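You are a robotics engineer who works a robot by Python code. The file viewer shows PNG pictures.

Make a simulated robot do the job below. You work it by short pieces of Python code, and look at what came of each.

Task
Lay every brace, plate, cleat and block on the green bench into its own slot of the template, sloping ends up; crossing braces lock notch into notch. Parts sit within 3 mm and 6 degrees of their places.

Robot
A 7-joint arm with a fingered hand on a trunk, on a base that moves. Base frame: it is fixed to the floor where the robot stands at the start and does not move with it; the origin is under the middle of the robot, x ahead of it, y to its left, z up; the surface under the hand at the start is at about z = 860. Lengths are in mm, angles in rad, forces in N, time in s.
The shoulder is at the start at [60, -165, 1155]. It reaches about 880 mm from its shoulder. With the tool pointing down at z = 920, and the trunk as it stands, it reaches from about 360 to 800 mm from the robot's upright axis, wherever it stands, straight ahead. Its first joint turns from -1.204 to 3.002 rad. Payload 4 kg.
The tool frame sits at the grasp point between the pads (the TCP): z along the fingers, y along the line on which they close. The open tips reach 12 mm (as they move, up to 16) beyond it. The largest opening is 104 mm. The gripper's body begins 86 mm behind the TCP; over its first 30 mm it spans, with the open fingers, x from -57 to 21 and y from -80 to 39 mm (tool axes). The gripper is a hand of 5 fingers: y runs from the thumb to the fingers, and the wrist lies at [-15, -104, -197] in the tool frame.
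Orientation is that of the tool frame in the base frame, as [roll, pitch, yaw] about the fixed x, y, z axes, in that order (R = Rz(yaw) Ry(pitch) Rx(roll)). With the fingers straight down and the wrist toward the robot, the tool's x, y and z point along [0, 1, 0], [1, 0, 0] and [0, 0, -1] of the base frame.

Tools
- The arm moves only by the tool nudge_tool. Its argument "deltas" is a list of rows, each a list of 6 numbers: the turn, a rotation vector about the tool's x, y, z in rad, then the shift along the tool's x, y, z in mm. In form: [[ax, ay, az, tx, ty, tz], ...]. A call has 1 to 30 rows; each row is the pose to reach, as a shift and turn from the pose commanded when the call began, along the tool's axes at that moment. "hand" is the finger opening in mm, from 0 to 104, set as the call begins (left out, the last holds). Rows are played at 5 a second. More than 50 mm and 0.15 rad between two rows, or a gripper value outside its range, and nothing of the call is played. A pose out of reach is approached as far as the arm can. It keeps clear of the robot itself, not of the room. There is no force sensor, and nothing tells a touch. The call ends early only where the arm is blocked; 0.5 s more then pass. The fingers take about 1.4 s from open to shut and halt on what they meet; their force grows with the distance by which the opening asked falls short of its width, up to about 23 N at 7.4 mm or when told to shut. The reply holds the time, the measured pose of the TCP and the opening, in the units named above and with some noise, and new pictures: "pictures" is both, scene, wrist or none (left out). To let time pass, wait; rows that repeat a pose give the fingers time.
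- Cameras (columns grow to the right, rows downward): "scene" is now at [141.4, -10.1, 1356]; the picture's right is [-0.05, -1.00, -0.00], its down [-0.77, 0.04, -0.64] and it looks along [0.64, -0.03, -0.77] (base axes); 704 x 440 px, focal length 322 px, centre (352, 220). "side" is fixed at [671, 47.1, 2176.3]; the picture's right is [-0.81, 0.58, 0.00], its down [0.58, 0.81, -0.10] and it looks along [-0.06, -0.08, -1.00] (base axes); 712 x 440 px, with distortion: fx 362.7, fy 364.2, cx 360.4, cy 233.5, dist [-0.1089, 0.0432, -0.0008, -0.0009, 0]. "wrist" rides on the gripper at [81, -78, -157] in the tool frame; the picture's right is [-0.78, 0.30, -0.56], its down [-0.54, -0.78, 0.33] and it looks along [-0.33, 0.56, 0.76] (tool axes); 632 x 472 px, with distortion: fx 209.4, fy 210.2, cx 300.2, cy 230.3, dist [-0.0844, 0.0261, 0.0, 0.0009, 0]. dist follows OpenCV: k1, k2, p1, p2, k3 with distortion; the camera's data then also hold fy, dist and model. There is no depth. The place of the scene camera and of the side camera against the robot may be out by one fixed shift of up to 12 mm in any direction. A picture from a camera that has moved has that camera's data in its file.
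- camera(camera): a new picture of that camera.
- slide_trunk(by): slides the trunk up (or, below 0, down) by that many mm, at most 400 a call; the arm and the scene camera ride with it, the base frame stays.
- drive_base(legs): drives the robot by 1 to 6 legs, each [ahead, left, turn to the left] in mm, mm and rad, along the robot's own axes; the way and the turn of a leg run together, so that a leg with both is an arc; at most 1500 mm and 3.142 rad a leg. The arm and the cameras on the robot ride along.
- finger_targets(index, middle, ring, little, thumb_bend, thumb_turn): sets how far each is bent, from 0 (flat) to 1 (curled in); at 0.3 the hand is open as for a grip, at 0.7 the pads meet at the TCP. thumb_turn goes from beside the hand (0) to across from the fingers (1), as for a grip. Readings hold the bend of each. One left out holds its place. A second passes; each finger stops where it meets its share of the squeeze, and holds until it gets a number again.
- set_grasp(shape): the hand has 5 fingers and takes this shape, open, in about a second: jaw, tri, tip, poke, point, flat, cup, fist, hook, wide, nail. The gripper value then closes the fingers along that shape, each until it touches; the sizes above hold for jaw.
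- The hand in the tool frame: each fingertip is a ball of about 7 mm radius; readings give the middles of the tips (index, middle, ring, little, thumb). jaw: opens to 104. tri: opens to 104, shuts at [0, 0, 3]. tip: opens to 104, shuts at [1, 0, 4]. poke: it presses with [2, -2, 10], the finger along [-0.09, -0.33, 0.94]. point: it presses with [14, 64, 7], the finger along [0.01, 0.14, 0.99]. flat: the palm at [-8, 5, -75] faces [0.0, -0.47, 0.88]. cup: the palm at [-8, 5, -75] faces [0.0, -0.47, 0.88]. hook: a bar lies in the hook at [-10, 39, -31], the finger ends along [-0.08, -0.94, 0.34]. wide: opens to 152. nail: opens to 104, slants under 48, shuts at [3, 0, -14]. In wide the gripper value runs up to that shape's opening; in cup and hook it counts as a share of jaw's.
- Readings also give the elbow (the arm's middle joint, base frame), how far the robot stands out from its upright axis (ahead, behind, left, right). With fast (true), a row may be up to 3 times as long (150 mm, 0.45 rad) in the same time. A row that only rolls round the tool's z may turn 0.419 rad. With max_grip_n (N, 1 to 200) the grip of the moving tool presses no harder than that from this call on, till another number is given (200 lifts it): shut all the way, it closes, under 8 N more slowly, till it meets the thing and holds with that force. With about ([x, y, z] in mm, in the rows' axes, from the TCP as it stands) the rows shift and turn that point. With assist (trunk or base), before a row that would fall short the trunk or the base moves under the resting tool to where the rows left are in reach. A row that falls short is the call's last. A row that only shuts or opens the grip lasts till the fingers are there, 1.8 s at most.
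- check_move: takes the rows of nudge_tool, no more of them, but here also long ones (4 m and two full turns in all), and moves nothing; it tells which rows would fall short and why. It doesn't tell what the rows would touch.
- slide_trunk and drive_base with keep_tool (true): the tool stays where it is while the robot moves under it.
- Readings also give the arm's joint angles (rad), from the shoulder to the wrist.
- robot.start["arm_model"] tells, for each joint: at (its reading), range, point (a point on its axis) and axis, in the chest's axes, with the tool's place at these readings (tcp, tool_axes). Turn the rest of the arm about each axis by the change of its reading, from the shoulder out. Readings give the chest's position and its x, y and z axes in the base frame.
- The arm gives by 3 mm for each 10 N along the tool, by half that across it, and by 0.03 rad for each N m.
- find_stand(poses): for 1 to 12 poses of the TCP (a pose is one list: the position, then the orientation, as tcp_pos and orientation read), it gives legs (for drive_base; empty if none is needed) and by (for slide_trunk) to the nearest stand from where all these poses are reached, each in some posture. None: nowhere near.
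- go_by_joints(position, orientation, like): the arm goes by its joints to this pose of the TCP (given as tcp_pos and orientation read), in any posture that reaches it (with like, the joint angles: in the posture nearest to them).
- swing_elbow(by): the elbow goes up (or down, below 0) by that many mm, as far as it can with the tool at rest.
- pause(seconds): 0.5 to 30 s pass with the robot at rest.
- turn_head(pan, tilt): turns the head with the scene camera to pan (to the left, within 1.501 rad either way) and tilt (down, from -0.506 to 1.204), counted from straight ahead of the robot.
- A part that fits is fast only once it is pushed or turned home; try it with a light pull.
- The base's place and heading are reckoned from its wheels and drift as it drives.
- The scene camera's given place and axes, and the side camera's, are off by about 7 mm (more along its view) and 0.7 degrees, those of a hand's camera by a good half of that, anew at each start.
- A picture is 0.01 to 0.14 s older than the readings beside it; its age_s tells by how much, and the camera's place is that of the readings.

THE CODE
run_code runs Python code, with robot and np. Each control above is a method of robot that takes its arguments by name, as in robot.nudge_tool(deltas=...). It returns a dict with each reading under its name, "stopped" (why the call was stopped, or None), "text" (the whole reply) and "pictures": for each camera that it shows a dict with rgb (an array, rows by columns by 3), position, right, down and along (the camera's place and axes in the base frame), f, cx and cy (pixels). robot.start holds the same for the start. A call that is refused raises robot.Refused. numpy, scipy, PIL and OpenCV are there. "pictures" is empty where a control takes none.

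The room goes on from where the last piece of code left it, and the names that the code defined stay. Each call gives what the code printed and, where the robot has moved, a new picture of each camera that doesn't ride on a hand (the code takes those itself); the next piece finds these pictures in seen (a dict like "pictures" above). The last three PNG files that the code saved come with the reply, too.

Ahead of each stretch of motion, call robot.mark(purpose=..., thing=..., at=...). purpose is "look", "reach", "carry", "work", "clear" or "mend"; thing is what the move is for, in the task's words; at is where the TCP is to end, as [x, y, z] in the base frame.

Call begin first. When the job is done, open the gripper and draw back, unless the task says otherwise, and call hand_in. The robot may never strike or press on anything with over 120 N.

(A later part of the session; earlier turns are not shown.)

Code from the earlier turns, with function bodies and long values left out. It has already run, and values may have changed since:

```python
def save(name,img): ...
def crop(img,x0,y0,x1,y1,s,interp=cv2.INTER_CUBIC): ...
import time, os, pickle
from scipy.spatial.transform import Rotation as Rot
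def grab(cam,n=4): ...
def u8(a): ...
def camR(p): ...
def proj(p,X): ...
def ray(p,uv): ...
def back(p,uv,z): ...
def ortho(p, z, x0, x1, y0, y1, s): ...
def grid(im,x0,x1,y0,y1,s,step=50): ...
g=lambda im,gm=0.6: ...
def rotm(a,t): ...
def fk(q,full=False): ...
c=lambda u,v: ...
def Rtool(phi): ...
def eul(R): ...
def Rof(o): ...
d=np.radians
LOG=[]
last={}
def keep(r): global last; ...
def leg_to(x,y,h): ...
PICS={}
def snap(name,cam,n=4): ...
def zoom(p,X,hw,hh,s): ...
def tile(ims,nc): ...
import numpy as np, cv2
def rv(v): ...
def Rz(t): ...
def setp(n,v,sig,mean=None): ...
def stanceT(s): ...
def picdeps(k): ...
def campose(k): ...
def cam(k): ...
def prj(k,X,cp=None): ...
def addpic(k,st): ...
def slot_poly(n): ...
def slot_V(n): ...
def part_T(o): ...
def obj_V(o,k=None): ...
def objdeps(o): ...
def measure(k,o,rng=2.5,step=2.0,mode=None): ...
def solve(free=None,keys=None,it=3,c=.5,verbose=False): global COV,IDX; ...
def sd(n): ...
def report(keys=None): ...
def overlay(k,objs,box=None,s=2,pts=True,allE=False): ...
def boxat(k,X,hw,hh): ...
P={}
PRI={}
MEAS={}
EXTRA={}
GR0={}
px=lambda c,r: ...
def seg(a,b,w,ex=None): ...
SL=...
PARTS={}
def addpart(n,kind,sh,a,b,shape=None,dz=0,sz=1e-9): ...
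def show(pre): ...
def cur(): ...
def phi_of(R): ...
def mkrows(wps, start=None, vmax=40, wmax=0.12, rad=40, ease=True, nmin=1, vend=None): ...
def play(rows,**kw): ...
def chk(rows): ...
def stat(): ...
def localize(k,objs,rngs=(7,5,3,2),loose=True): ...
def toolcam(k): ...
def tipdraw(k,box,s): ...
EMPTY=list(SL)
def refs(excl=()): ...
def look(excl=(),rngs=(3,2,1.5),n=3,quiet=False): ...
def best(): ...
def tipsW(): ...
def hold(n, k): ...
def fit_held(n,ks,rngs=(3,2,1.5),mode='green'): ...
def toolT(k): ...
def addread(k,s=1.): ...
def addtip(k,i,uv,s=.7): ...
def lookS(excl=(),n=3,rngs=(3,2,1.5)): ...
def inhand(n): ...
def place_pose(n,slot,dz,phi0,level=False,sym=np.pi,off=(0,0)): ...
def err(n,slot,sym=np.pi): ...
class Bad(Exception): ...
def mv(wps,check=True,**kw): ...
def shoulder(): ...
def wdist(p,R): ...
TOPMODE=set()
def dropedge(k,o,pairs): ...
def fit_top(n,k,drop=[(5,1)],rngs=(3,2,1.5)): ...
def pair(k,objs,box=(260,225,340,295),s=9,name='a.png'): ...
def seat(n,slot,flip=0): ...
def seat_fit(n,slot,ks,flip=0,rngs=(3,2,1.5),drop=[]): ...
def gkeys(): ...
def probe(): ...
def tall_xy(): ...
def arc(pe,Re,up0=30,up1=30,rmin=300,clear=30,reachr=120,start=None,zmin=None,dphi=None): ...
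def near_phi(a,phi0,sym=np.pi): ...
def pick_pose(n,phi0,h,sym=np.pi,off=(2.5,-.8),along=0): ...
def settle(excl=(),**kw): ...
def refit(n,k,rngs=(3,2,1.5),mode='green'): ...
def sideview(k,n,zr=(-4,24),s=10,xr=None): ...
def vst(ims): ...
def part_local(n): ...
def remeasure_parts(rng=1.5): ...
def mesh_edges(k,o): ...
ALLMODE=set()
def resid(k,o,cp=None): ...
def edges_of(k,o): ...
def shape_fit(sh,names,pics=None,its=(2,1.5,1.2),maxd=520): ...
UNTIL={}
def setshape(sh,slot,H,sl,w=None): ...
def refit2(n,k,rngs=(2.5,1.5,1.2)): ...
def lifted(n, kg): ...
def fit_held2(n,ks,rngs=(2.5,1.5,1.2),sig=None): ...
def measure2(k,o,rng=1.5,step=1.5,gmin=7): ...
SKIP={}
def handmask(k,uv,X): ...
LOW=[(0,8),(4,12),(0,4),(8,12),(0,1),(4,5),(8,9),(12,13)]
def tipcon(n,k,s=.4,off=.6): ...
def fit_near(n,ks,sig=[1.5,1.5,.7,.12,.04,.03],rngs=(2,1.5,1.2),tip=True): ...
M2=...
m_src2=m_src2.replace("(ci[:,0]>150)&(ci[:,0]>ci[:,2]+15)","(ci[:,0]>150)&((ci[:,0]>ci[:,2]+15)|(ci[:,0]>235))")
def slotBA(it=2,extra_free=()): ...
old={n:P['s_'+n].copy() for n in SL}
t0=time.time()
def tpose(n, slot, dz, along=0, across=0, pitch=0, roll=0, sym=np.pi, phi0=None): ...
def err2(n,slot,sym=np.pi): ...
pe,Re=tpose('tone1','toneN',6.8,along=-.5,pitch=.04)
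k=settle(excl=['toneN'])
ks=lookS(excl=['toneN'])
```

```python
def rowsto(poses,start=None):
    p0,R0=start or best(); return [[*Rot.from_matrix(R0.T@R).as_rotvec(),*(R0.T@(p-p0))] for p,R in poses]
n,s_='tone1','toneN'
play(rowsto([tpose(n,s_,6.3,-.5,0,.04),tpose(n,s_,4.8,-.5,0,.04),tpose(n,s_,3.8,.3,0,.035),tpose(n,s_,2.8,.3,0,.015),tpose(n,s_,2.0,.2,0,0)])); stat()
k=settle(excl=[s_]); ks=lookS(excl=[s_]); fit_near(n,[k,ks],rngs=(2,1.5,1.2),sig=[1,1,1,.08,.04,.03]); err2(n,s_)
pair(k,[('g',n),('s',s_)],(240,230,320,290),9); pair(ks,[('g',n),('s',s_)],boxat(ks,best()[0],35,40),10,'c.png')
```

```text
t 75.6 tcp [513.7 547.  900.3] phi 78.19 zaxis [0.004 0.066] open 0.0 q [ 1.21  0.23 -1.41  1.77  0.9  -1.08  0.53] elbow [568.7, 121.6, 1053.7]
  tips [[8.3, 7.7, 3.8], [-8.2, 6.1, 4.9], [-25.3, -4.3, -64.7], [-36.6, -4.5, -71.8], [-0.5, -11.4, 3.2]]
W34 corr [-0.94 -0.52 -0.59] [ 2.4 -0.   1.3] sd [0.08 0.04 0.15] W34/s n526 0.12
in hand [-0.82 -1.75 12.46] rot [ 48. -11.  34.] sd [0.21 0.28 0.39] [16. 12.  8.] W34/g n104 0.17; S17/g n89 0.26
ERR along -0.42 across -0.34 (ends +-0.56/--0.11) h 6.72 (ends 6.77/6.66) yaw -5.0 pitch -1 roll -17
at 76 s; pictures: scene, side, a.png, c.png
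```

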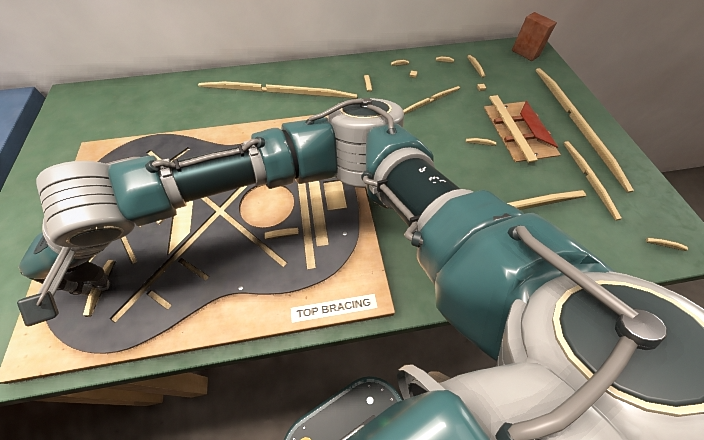

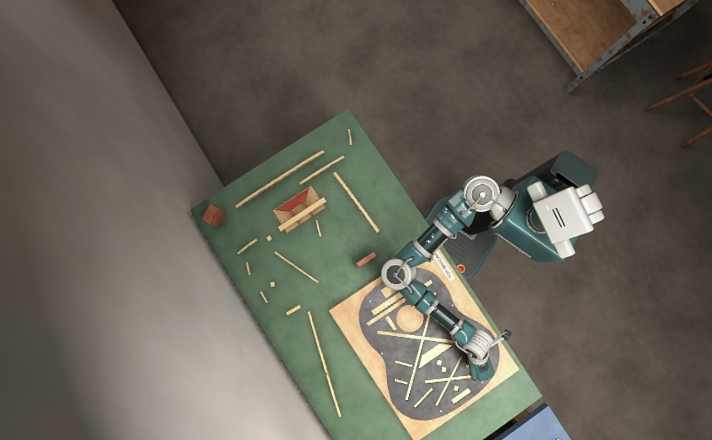

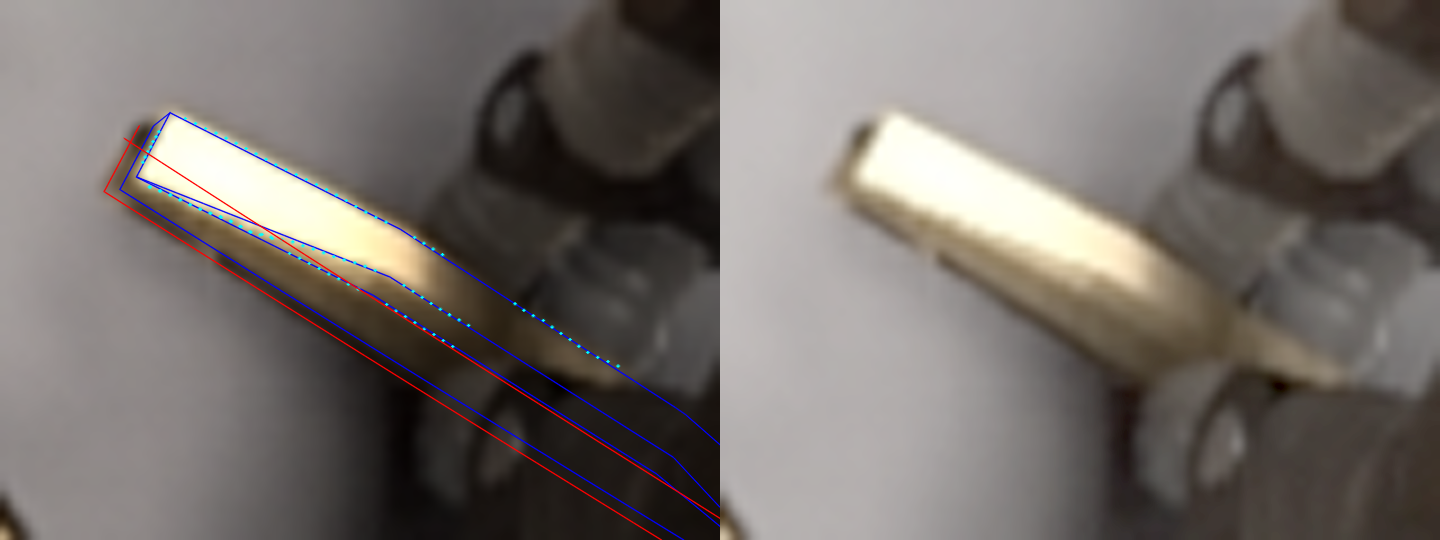

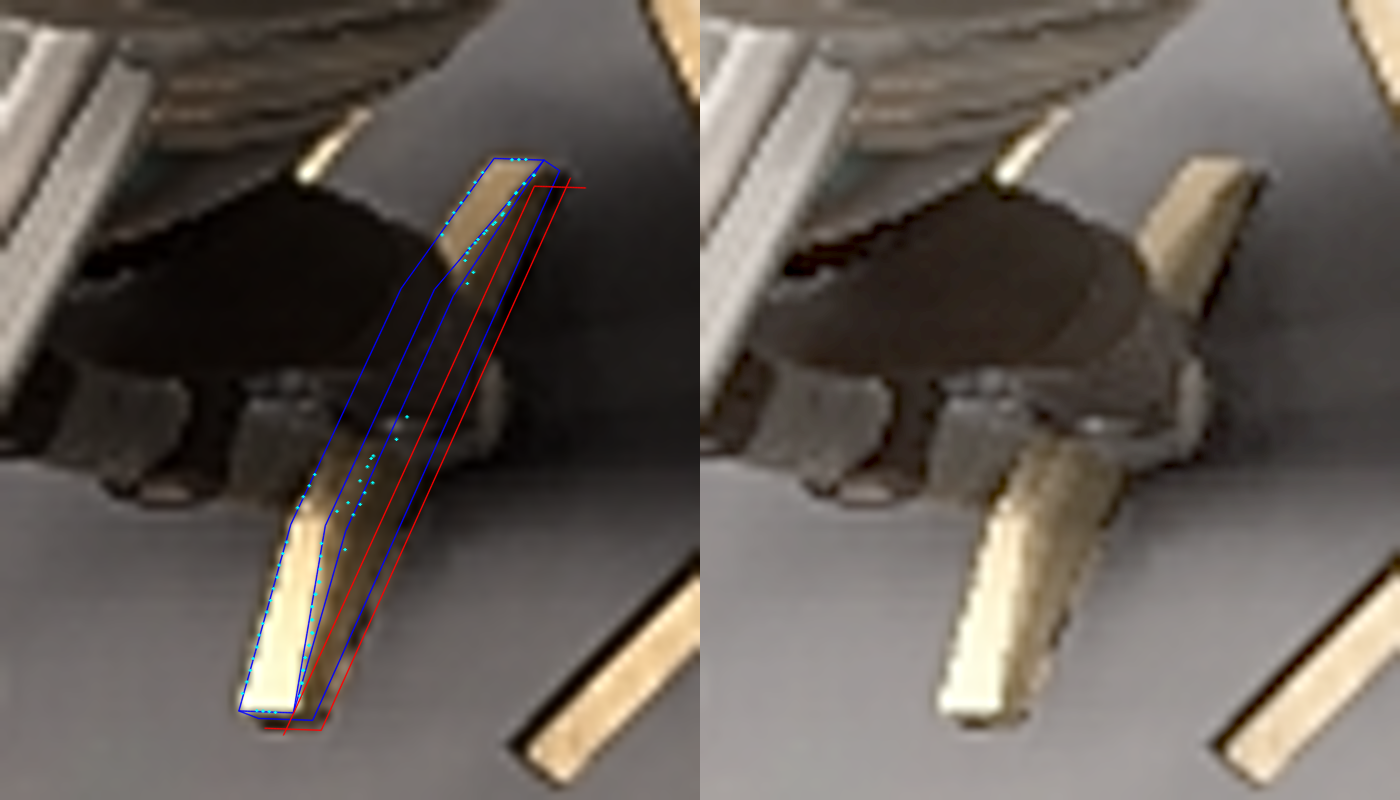

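```python
print(robot.check_move(deltas=[[0,0,0,0,0,3],[0,0,0,0,0,6]])['text'])
for l in LOG[-6:]: print(l['time'],l['tcp_pos'],l['orientation'],l['joint angles'],l['elbow'],l['chest position'],l['chest axes'][2],l['stopped'],l['bend'])
print([k_ for k_ in last])
print(best()[0],tipsW()[[0,1,4]],P['tz'])
save('a.png',np.hstack([overlay(ks,[],(20,200,140,340),6),u8(255*(overlay(ks,[],(20,200,140,340),6)/255.)**.45)]))
raw=overlay(k,[],(250,210,380,340),6); save('b.png',u8(255*(raw/255.)**.45))
```

```text
every row is in reach
fingertips at the last pose, as now bent (base frame): [[506.0, 559.0, 885.0], [522.0, 556.0, 883.0], [536.0, 537.0, 952.0], [547.0, 533.0, 958.0], [511.0, 539.0, 884.0]]
72.3 [513.8, 550.2, 898.6] [3.141, 0.002, 2.958] [1.244, 0.199, -1.417, 1.723, 0.97, -1.119, 0.489] [570.4, 128.9, 1062.6] [142.7, 202.5, 1167.9] [0.0029, 0.0001, 1.0] None [0.69, 0.7, 1.0, 1.0, 0.69, 1.0]
72.8 [513.9, 550.1, 898.4] [3.141, 0.002, 2.956] [1.243, 0.199, -1.417, 1.721, 0.97, -1.121, 0.489] [570.4, 128.9, 1062.6] [142.8, 202.6, 1167.9] [0.0029, 0.0001, 1.0] None [0.69, 0.7, 1.0, 1.0, 0.69, 1.0]
73.9 [511.7, 550.3, 899.5] [3.079, 0.038, 2.942] [1.222, 0.22, -1.426, 1.785, 0.859, -1.103, 0.555] [567.8, 124.7, 1056.8] [142.6, 202.4, 1168.0] [0.0028, 0.0, 1.0] None [0.69, 0.7, 1.0, 1.0, 0.69, 1.0]
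74.4 [511.9, 550.1, 899.5] [3.079, 0.038, 2.942] [1.222, 0.222, -1.426, 1.785, 0.859, -1.103, 0.555] [569.3, 124.4, 1056.8] [142.6, 202.5, 1168.0] [0.0028, 0.0001, 1.0] None [0.69, 0.7, 1.0, 1.0, 0.69, 1.0]
75.6 [512.2, 549.4, 900.2] [3.076, -0.01, 2.939] [1.21, 0.23, -1.408, 1.766, 0.902, -1.075, 0.534] [568.7, 121.6, 1053.7] [143.1, 199.3, 1168.0] [0.0023, -0.0011, 1.0] None [0.69, 0.69, 1.0, 1.0, 0.69, 1.0]
76.1 [512.2, 549.5, 900.2] [3.076, -0.01, 2.939] [1.21, 0.23, -1.408, 1.766, 0.904, -1.075, 0.532] [567.8, 120.2, 1053.0] [143.0, 199.3, 1167.9] [0.0022, -0.0011, 1.0] None [0.69, 0.7, 1.0, 1.0, 0.69, 1.0]
['stopped', 'time', 'tcp_pos', 'orientation', 'opening', 'shape', 'bend', 'fingertips', 'joint angles', 'elbow', 'trunk travel left (down, up)', 'robot x, y, heading', 'stands out', 'chest position', 'chest axes', 'head pan, tilt']
[514.837 545.555 898.955] [[508.282 555.01  895.755]
 [524.119 550.18  894.381]
 [513.026 534.528 895.009]] [879.679   3.978]
at 76 s; pictures: scene, side, a.png, b.png
```

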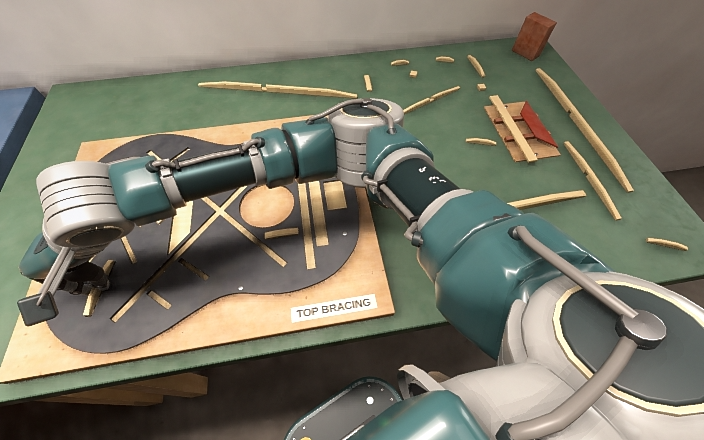

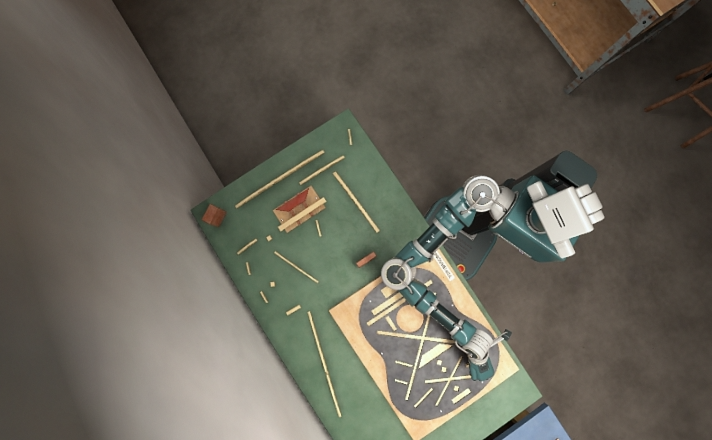

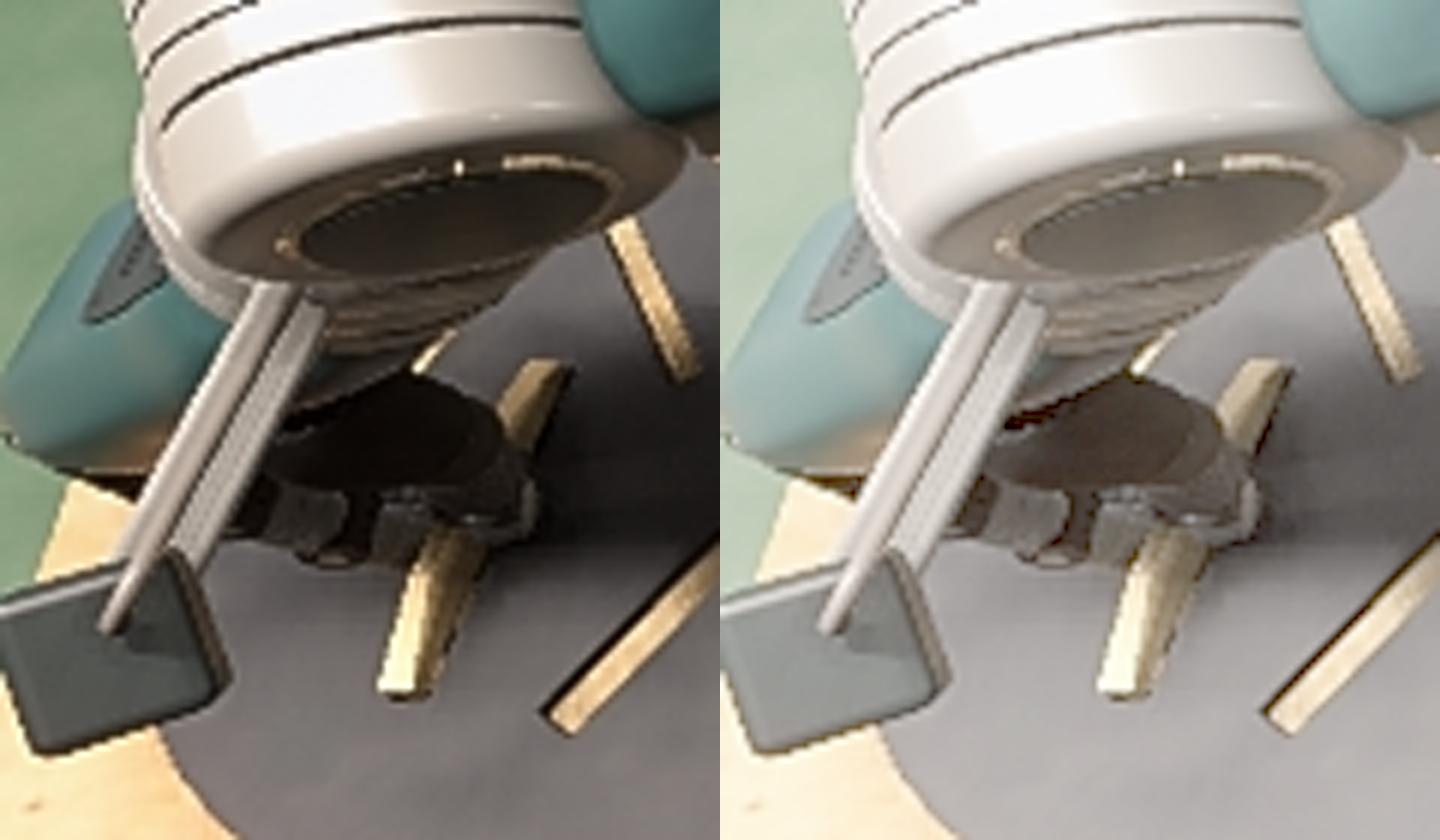

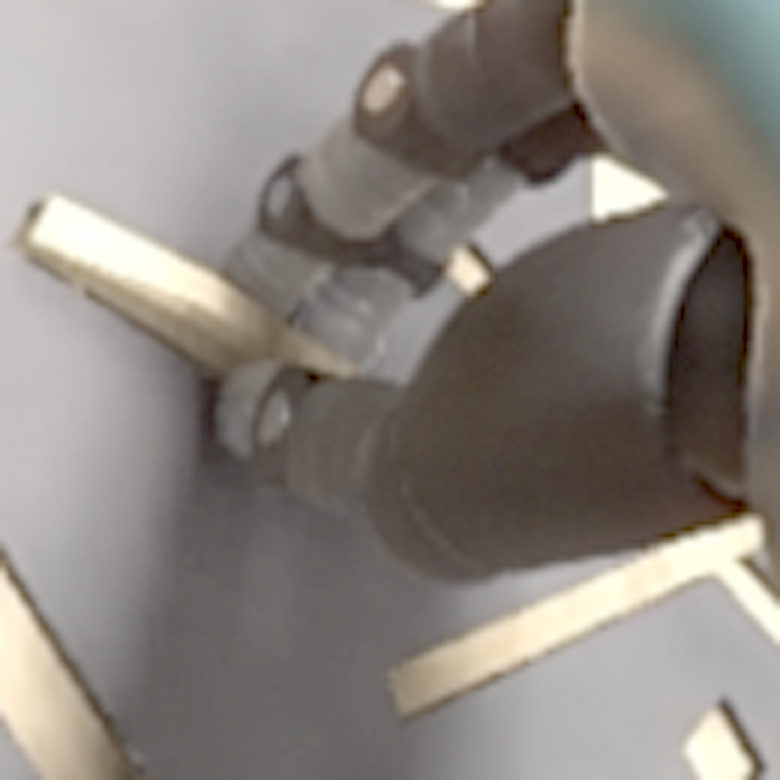

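```python
def cmdpose():
    # commanded fingertip middles (odometry frame) to 0.2 mm, from check_move's rounded reply
    out=[]
    Rt=Rof(last['orientation'])
    for j in range(5):
        e=(j-2)*.2*np.ones(3); r=robot.check_move(deltas=[[0,0,0,*(Rt.T@e)]]); out.append(np.array(r['fingertips at the last pose, as now bent (base frame)'])-e)
    return np.mean(out,0)
def sag():
    c=cmdpose(); a=np.array(last['fingertips'])@Rof(last['orientation']).T+last['tcp_pos']; return (a-c)[[0,1,4]].mean(0)
print('actual-commanded',sag())
gsave=P['g_'+n].copy(); P['g_'+n][:]=PRI['g_'+n][0]; CMD=tpose(n,s_,2.0,.2,0,0); P['g_'+n][:]=gsave
play(rowsto([tpose(n,s_,5.5,-.2,0,.02,.01),tpose(n,s_,8,-.4,0,.06,.03),tpose(n,s_,8.8,-.5,-.05,.09,.045)],start=CMD)); stat()
k=settle(excl=[s_]); ks=lookS(excl=[s_]); fit_near(n,[k,ks],rngs=(1.5,1.2),sig=[.5,.5,.3,.04,.015,.01]); err2(n,s_); print(sag(),last['chest axes'][2])
pair(k,[('g',n),('s',s_)],(240,230,320,290),9)
```

```text
actual-commanded [-0.361 -0.349  6.16 ]
t 77.0 tcp [514.2 548.1 901. ] phi 78.01 zaxis [ 0.072 -0.012] open 0.0 q [ 1.25  0.18 -1.44  1.76  0.88 -1.17  0.56] elbow [568.3, 138.9, 1064.6]
  tips [[8.3, 7.7, 3.8], [-8.2, 6.1, 4.9], [-25.3, -4.3, -64.7], [-36.6, -4.5, -71.8], [0.6, -10.9, 2.8]]
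W35 corr [-0.47 -1.17 -0.44] [ 1.5 -0.5  1.7] sd [0.09 0.04 0.14] W35/p n9 0.09; W35/s n559 0.13
in hand [-0.59 -1.93 12.52] rot [69. -8. 40.] sd [0.16 0.21 0.23] [16.  8.  6.] W35/g n89 0.19; S18/g n79 0.28
ERR along 0.03 across -0.37 (ends +-0.05/--0.68) h 8.50 (ends 4.89/12.11) yaw 7.2 pitch 81 roll 60
[0.639 0.014 0.796] [0.0029, 0.0002, 1.0]
at 78 s; pictures: scene, side, a.png
```

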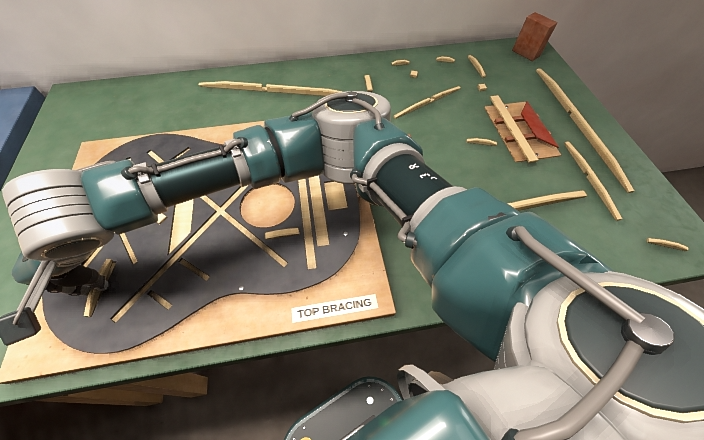

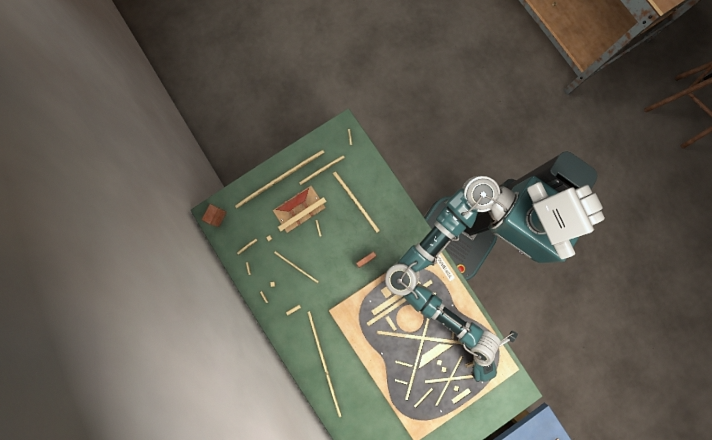

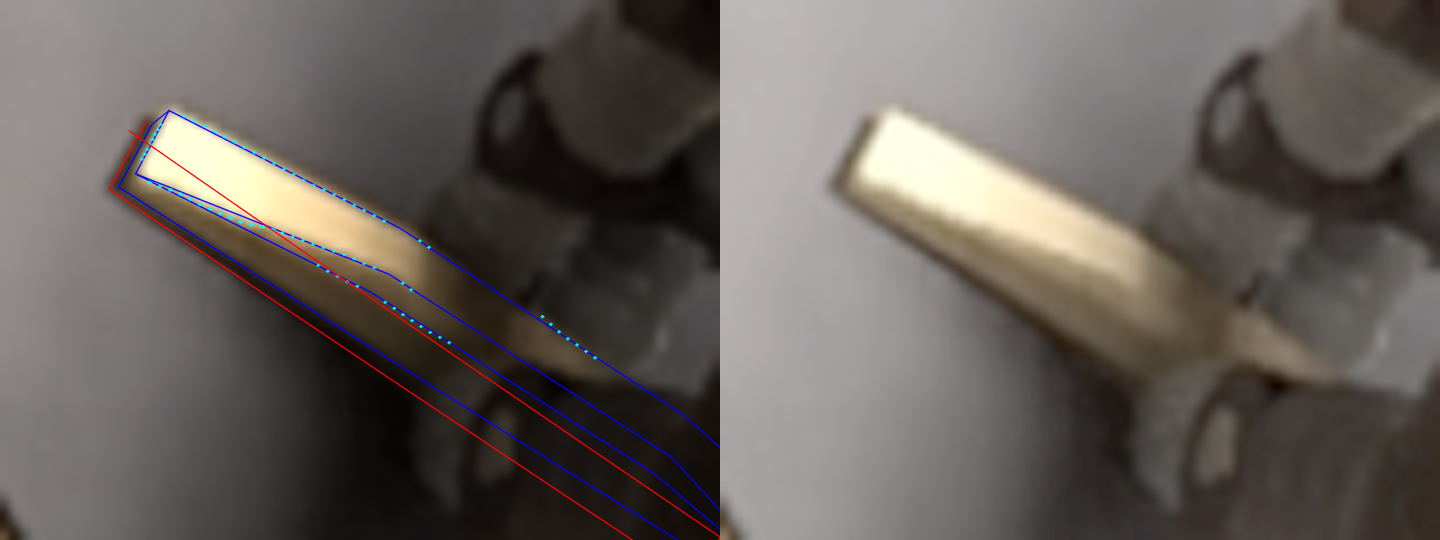

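```python
play(rowsto([tpose(n,s_,7.9,-.35,-.05,.09,.06),tpose(n,s_,6.8,-.35,-.05,.09,.06),tpose(n,s_,5.8,-.2,-.05,.09,.06)])); stat()
k=settle(excl=[s_]); ks=lookS(excl=[s_]); fit_near(n,[k,ks],rngs=(1.5,1.2),sig=[.5,.5,.3,.04,.03,.01]); err2(n,s_); print(sag(),last['chest axes'][2])
pair(k,[('g',n),('s',s_)],(240,230,320,290),9); pair(ks,[('g',n),('s',s_)],boxat(ks,best()[0],35,40),10,'c.png')
```

```text
t 78.3 tcp [513.2 548.1 898.7] phi 78.42 zaxis [ 0.082 -0.012] open 0.1 q [ 1.25  0.18 -1.44  1.76  0.87 -1.17  0.55] elbow [568.5, 140.2, 1064.6]
  tips [[8.3, 7.7, 3.8], [-8.9, 5.6, 4.2], [-25.3, -4.3, -64.7], [-36.6, -4.5, -71.8], [-0.3, -11.9, 3.2]]
W36 corr [-0.58 -0.91 -0.19] [ 1.7 -0.1  1.9] sd [0.09 0.04 0.13] W36/p n12 0.15; W36/s n559 0.13
in hand [-0.52 -2.3  12.52] rot [67. -2. 43.] sd [0.17 0.21 0.23] [15.  9.  6.] W36/g n92 0.17; S19/g n91 0.33
ERR along -0.69 across -0.26 (ends +-0.21/--0.31) h 6.59 (ends 2.74/10.43) yaw 1.2 pitch 87 roll 57
[-0.641 -0.013  0.707] [0.0028, 0.0001, 1.0]
at 79 s; pictures: scene, side, a.png, c.png
```

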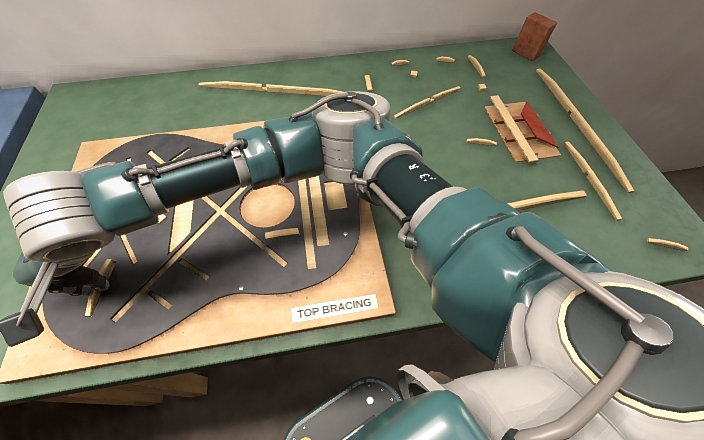

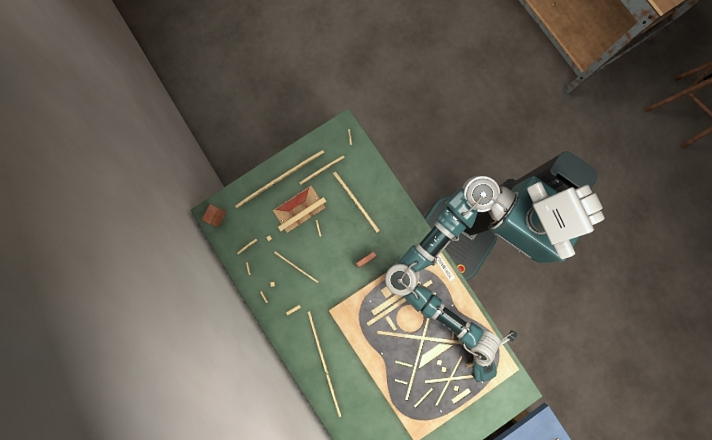

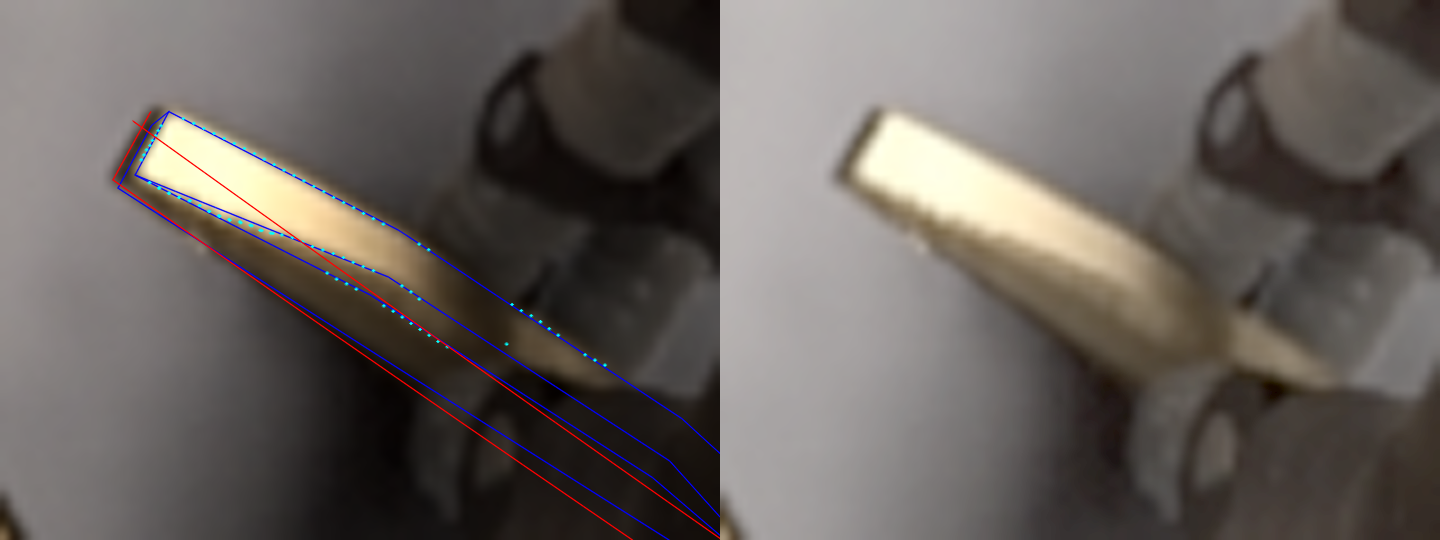

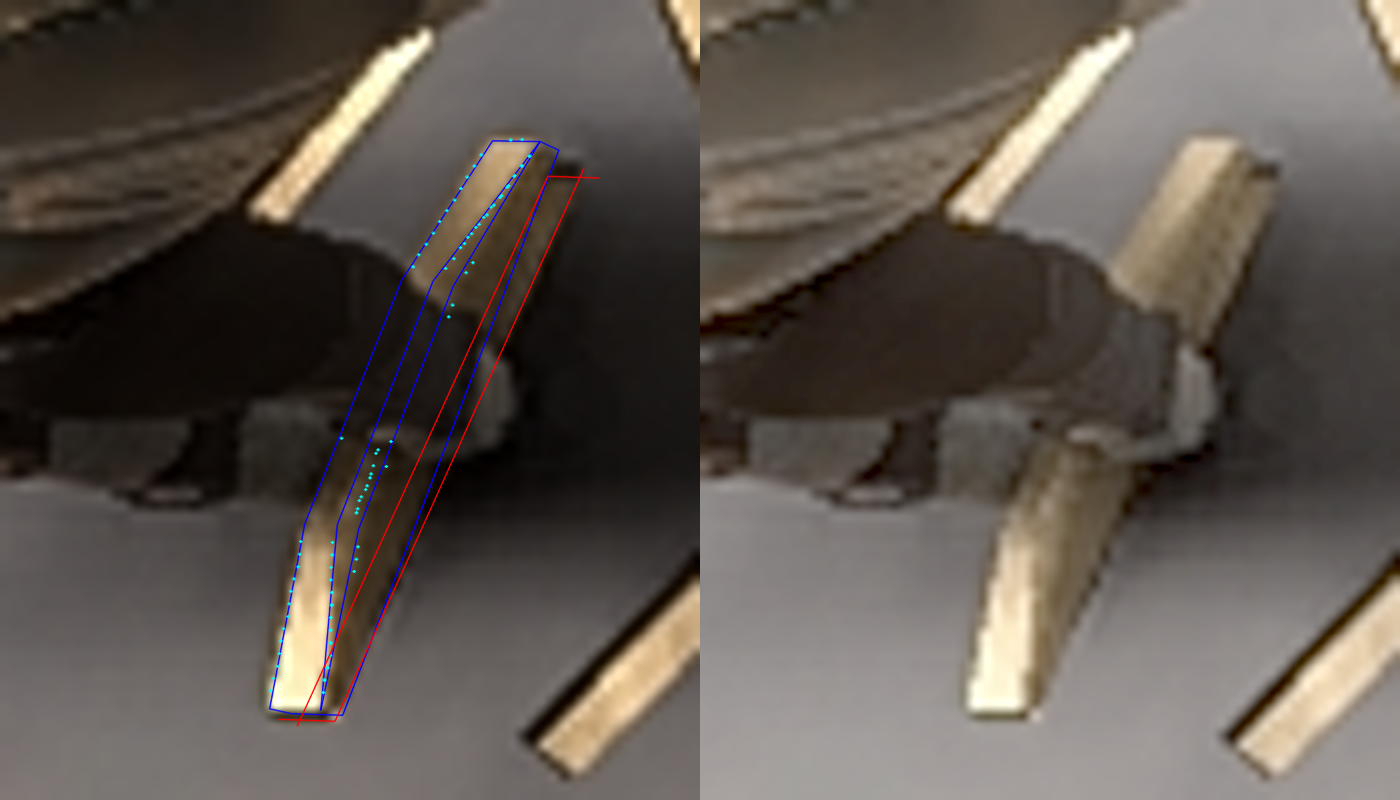

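```python
play(rowsto([tpose(n,s_,6.4,0,-.15,.09,.057),tpose(n,s_,6.3,.4,-.1,.09,.057)]))
robot.mark(purpose='clear',thing='near side brace',at=list(best()[0]+[0,0,40]))
play([[0,0,0,0,0,0]],hand=11); stat()
k=settle(excl=[s_]); ks=lookS(excl=[s_])
def seatview(n,slot,k,ks=None,flip=0,box=(240,230,320,290),s=9):
    O=seat(n,slot,flip); ALLMODE.add((k,O)); MEAS.pop((k,O),None); pair(k,[O],box,s)
    if ks: ALLMODE.add((ks,O)); MEAS.pop((ks,O),None); L=P['s_'+slot][3]; h=int(max(28,L*.33+8)); pair(ks,[O],boxat(ks,[*P['s_'+slot][:2],885],h,h),max(2,350//h),'c.png')
    return O
seatview(n,s_,k,ks)
```

```text
t 80.9 tcp [513.3 548.  899.2] phi 78.44 zaxis [ 0.089 -0.021] open 11.3 q [ 1.25  0.17 -1.45  1.75  0.87 -1.18  0.55] elbow [568.3, 142.3, 1065.2]
  tips [[8.1, 12.1, 3.9], [-8.8, 11.5, 4.2], [-25.3, -4.3, -64.7], [-36.6, -4.5, -71.8], [-0.2, -17.2, 3.2]]
W37 corr [-1.51 -1.32 -0.88] [3.1 0.9 2.5] sd [0.09 0.04 0.13] W37/p n15 0.17; W37/s n547 0.14
at 81 s; pictures: scene, side, a.png, c.png
```

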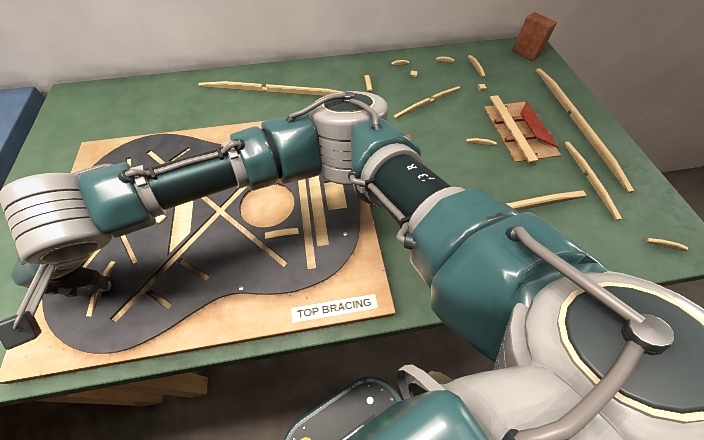

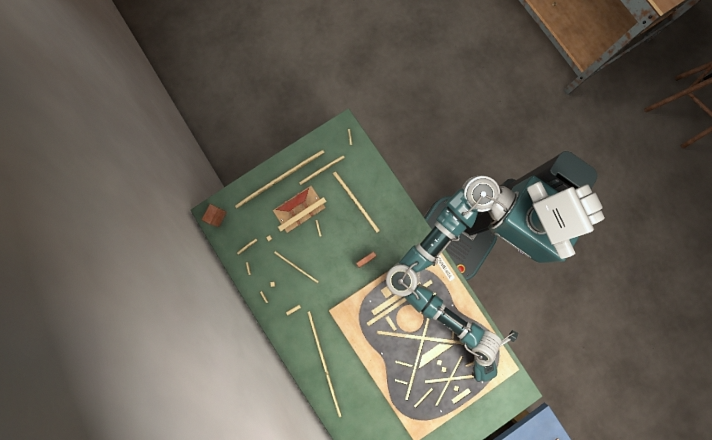

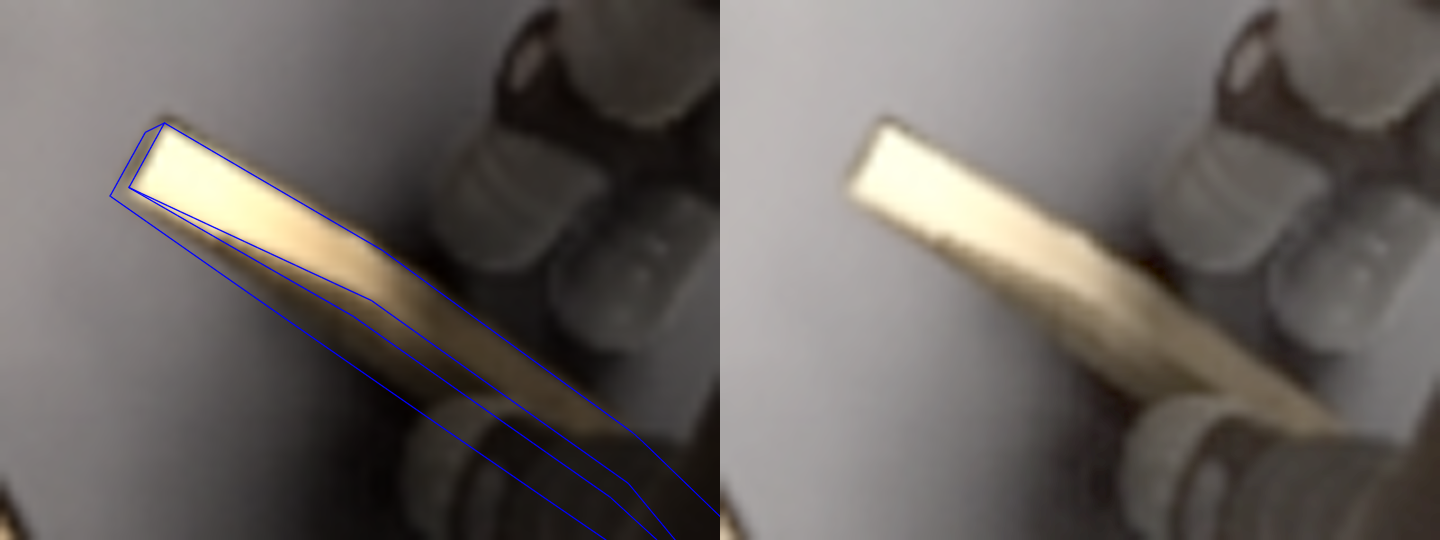

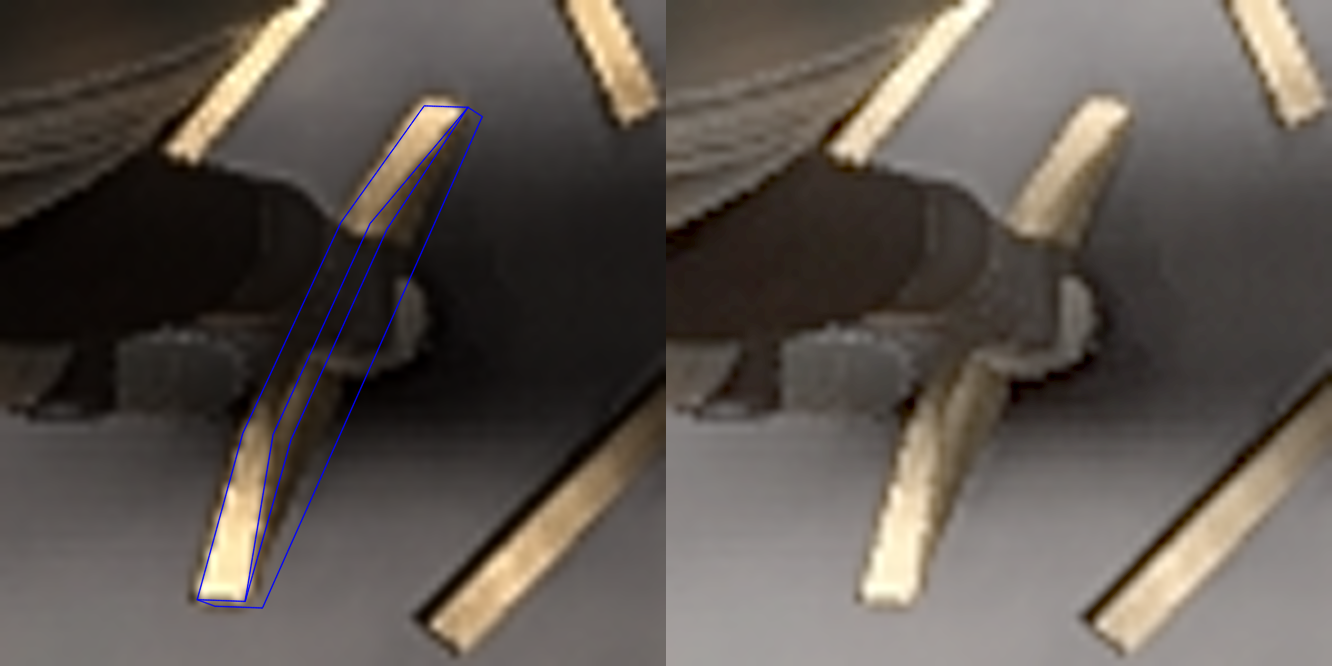

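```python
p0,R0=best(); Rl=Rtool(phi_of(R0))
mv([(p0+[0,0,12],R0),(p0+[0,0,50],Rl)],vmax=18,rad=0,hand=20); EMPTY.remove(s_)
k2=settle(); ks2=lookS()
def seat_fit2(n,slot,ks,flip=0,rngs=(2,1.5,1.2),init=None):
    O=seat(n,slot,flip); SKIP['p']=LOW if PARTS[n][0]=='brace' else [(0,1),(1,2),(2,3),(0,3),(0,4),(1,5),(2,6),(3,7)]
    PRI['o_'+O[1]][1][:]=[1.5,1.,.03,3,.1,.1]
    if init is not None: P['o_'+O[1]]+=init
    for rng in rngs:
        for k in ks: TOPMODE.discard((k,O)); measure2(k,O,rng,1.2)
        solve(free=['o_'+O[1]],keys=[(k,O) for k in ks],c=.35)
    SKIP.pop('p'); a=P['o_'+O[1]]-PRI['o_'+O[1]][0]; e=Rz(P['s_'+slot][2]).T@np.r_[a[:2],0]; L=P['s_'+slot][3]/2
    print('SEAT',n,'along %.2f across %.2f dz %.2f (ends %.2f %.2f) yaw %.0f roll %.0f'%(e[0],e[1],a[3],a[3]-L*a[5],a[3]+L*a[5],a[2]*1e3,a[4]*1e3),'sd dz %.2f end %.2f'%(sd('o_'+O[1])[3],sd('o_'+O[1])[5]*L),end=' '); report([(k,O) for k in ks]); return O
O=seat_fit2(n,s_,[k,ks,k2,ks2])
pair(k2,[O],boxat(k2,[*P['s_'+s_][:2],885],45,35),8); pair(ks2,[O],boxat(ks2,[*P['s_'+s_][:2],885],35,35),10,'c.png')
```

```text
W38 corr [-0.28  0.06 -1.86] [4.1 0.8 2.3] sd [0.08 0.08 0.14] W38/p n14 0.09; W38/s n641 0.13
SEAT tone1 along -0.42 across 0.21 dz 0.37 (ends 0.38 0.36) yaw 7 roll 25 sd dz 0.23 end 0.34 W37/p n94 0.22; S20/p n88 0.20; W38/p n106 0.25; S21/p n129 0.16
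at 83 s; pictures: scene, side, a.png, c.png
```

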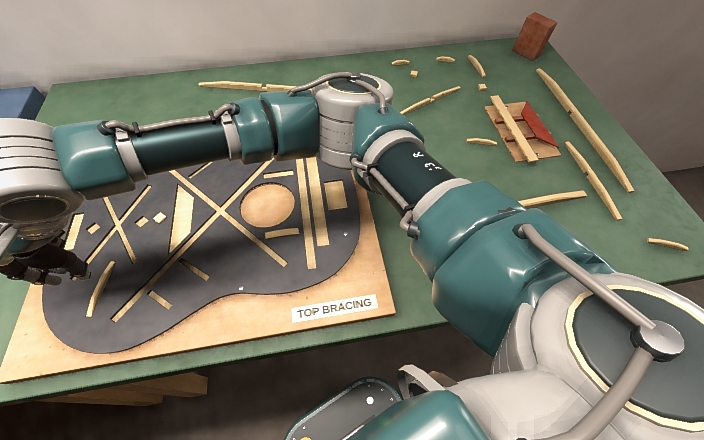

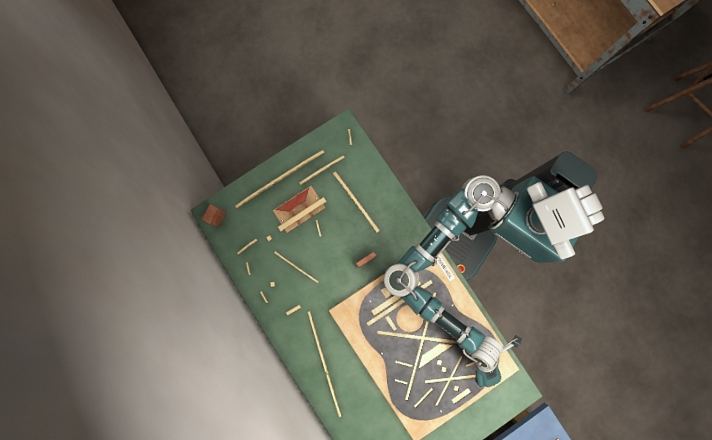

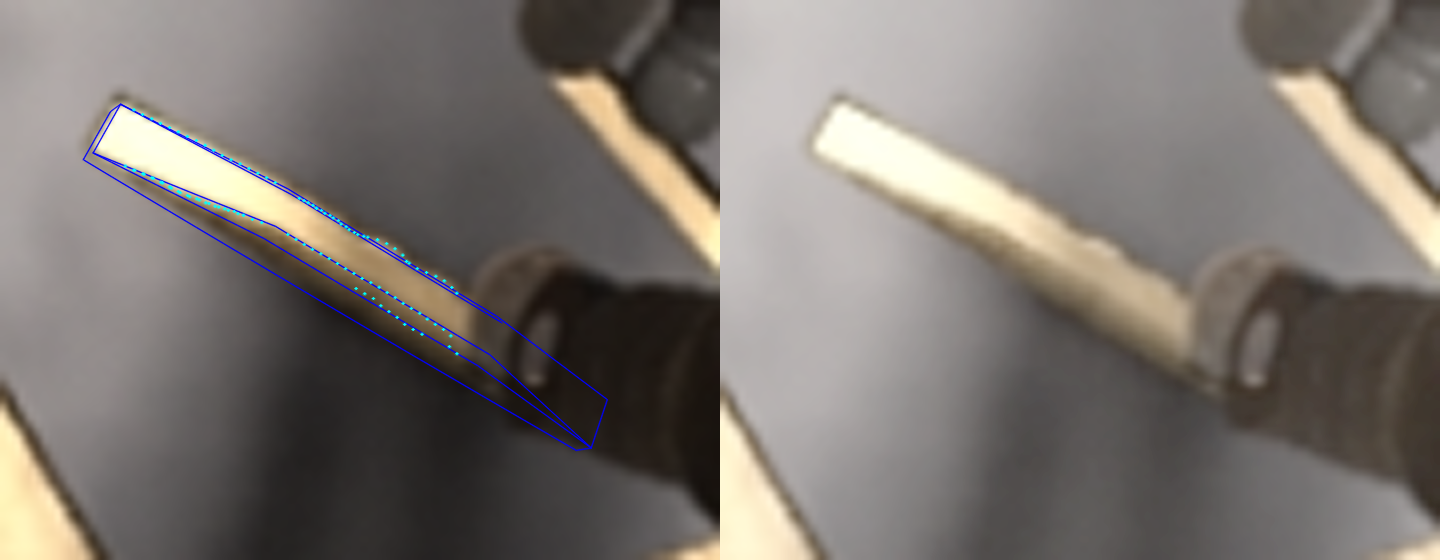

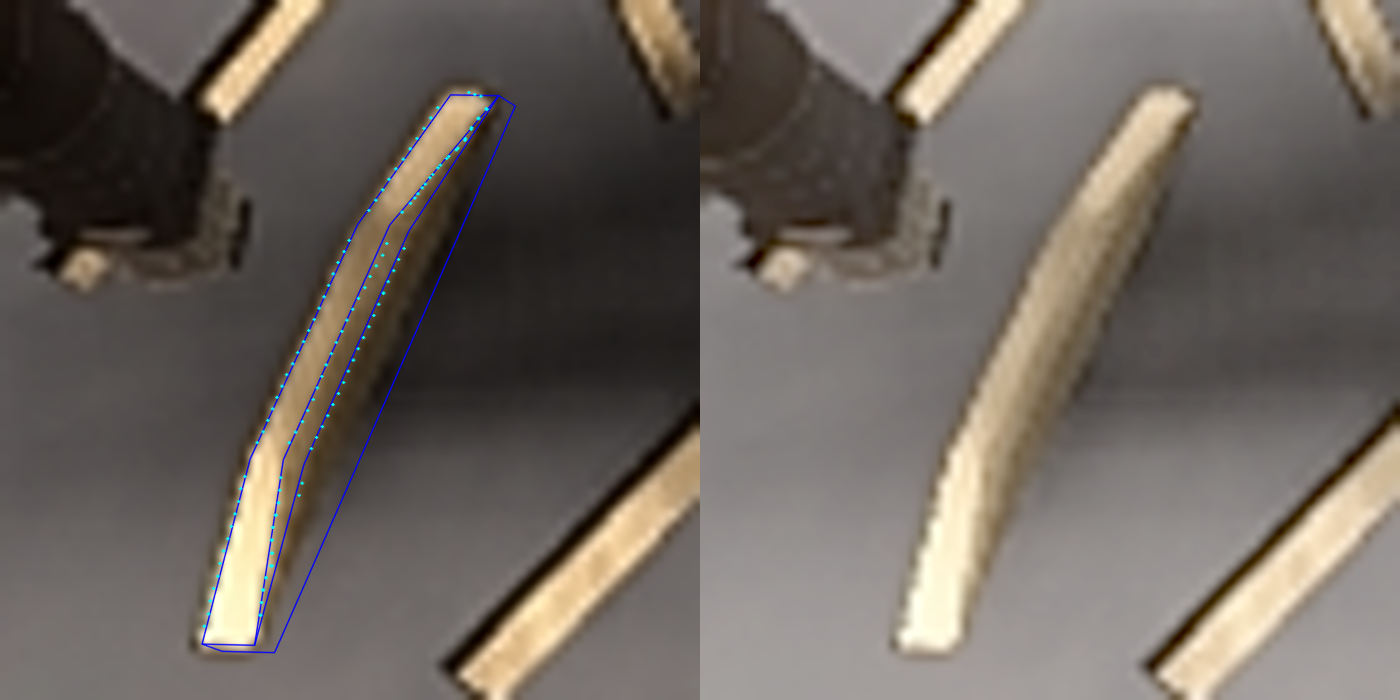

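```python
def approach(n,phi0,h=25,hand=20,along=0,off=(0,0),up0=0,sym=np.pi,**kw):
    pe,Re=pick_pose(n,phi0,h,off=off,along=along,sym=sym)
    robot.mark(purpose='reach',thing=NAME[n],at=list(pe-[0,0,12]))
    mv(arc(pe,Re,up0=up0,up1=20,**kw),hand=hand); stat(); k=settle(excl=[n]); UNTIL[n]=list(PICS)
    (refit2 if PARTS[n][0]=='brace' else refit)(n,k); print('off',(best()[0]-pe).round(2)); return k
def grip(n,h,force=8,along=0,off=(0,-.6),sym=np.pi,box=(230,210,350,320)):
    pe,Re=pick_pose(n,phi_of(best()[1]),h,off=off,along=along,sym=sym)
    mv([(pe+[0,0,6],Re),(pe,Re)],vmax=7,rad=0); s0=sag()
    play([[0,0,0,0,0,0]],hand=0,max_grip_n=force); stat(); print('sag',s0.round(1),sag().round(1))
    kg=look(excl=[n]); o=P['o_'+n].copy(); (refit2 if PARTS[n][0]=='brace' else refit)(n,kg); hold(n,kg); print('in hand',P['g_'+n][:3],Rot.from_matrix(GR0[n]).as_euler('xyz'))
    pair(kg,[('p',n)],box,720//(box[2]-box[0]),'b.png'); lifted(n,kg); P['o_'+n][:]=o; return kg
NAME=dict(f1='long finger brace',f2='second long finger brace',f3='short finger brace',f4='second short finger brace',tone2='far side brace',sh1='far sound-hole brace',k2='second cleat',k3='third cleat',pops='flat upper plate',bridge='bridge plate',T='transverse brace',XA='lower big X brace',XB='upper big X brace',xa='lower small X brace',xb='upper small X brace',tail='tail block',neck='neck block')
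k=approach('f1',d(-21)); pair(k,[('p','f1')],(230,210,350,320),6)
kg=grip('f1',12.6)
```

```text
t 89.5 tcp [ 699.2 -172.4  885.7] phi -21.58 zaxis [ 0.002 -0.002] open 19.0 q [ 1.    1.81 -1.36  1.93  0.91 -0.86  1.22] elbow [324.9, -267.0, 1201.4]
  tips [[8.7, 17.0, 3.7], [-9.0, 16.7, 3.6], [-25.2, -7.5, -55.3], [-36.8, -7.7, -61.7], [-0.3, -18.6, 2.8]]
W39 corr [-0.01 -0.6  -0.04] [ 0.4 -0.1  2.3] sd [0.07 0.13 0.04] W39/p n579 0.34
refit f1 [-0.386 -0.381  0.006] W39/p n85 0.31
off [-3.44 -0.12  0.18]
t 92.4 tcp [ 703.  -172.7  873.9] phi -21.12 zaxis [-0.007  0.001] open 0.6 q [ 0.99  1.79 -1.38  1.91  0.91 -0.84  1.21] elbow [328.6, -266.7, 1198.7]
  tips [[9.2, 9.3, 3.5], [-9.4, 8.2, 3.9], [-24.2, -7.1, -60.5], [-35.0, -7.9, -66.1], [-0.2, -9.1, 3.2]]
sag [-0.2  0.9  1.5] [0.2 0.7 1.5]
W40 corr [-0.6  -0.45  0.11] [ 0.6 -0.2  2. ] sd [0.07 0.12 0.04] W40/p n554 0.30
refit f1 [ 0.337 -0.486 -0.092] W40/p n58 0.45
in hand [-0.251  0.959 13.281] [3.134 0.002 0.094]
at 92 s; pictures: scene, side, a.png, b.png
```

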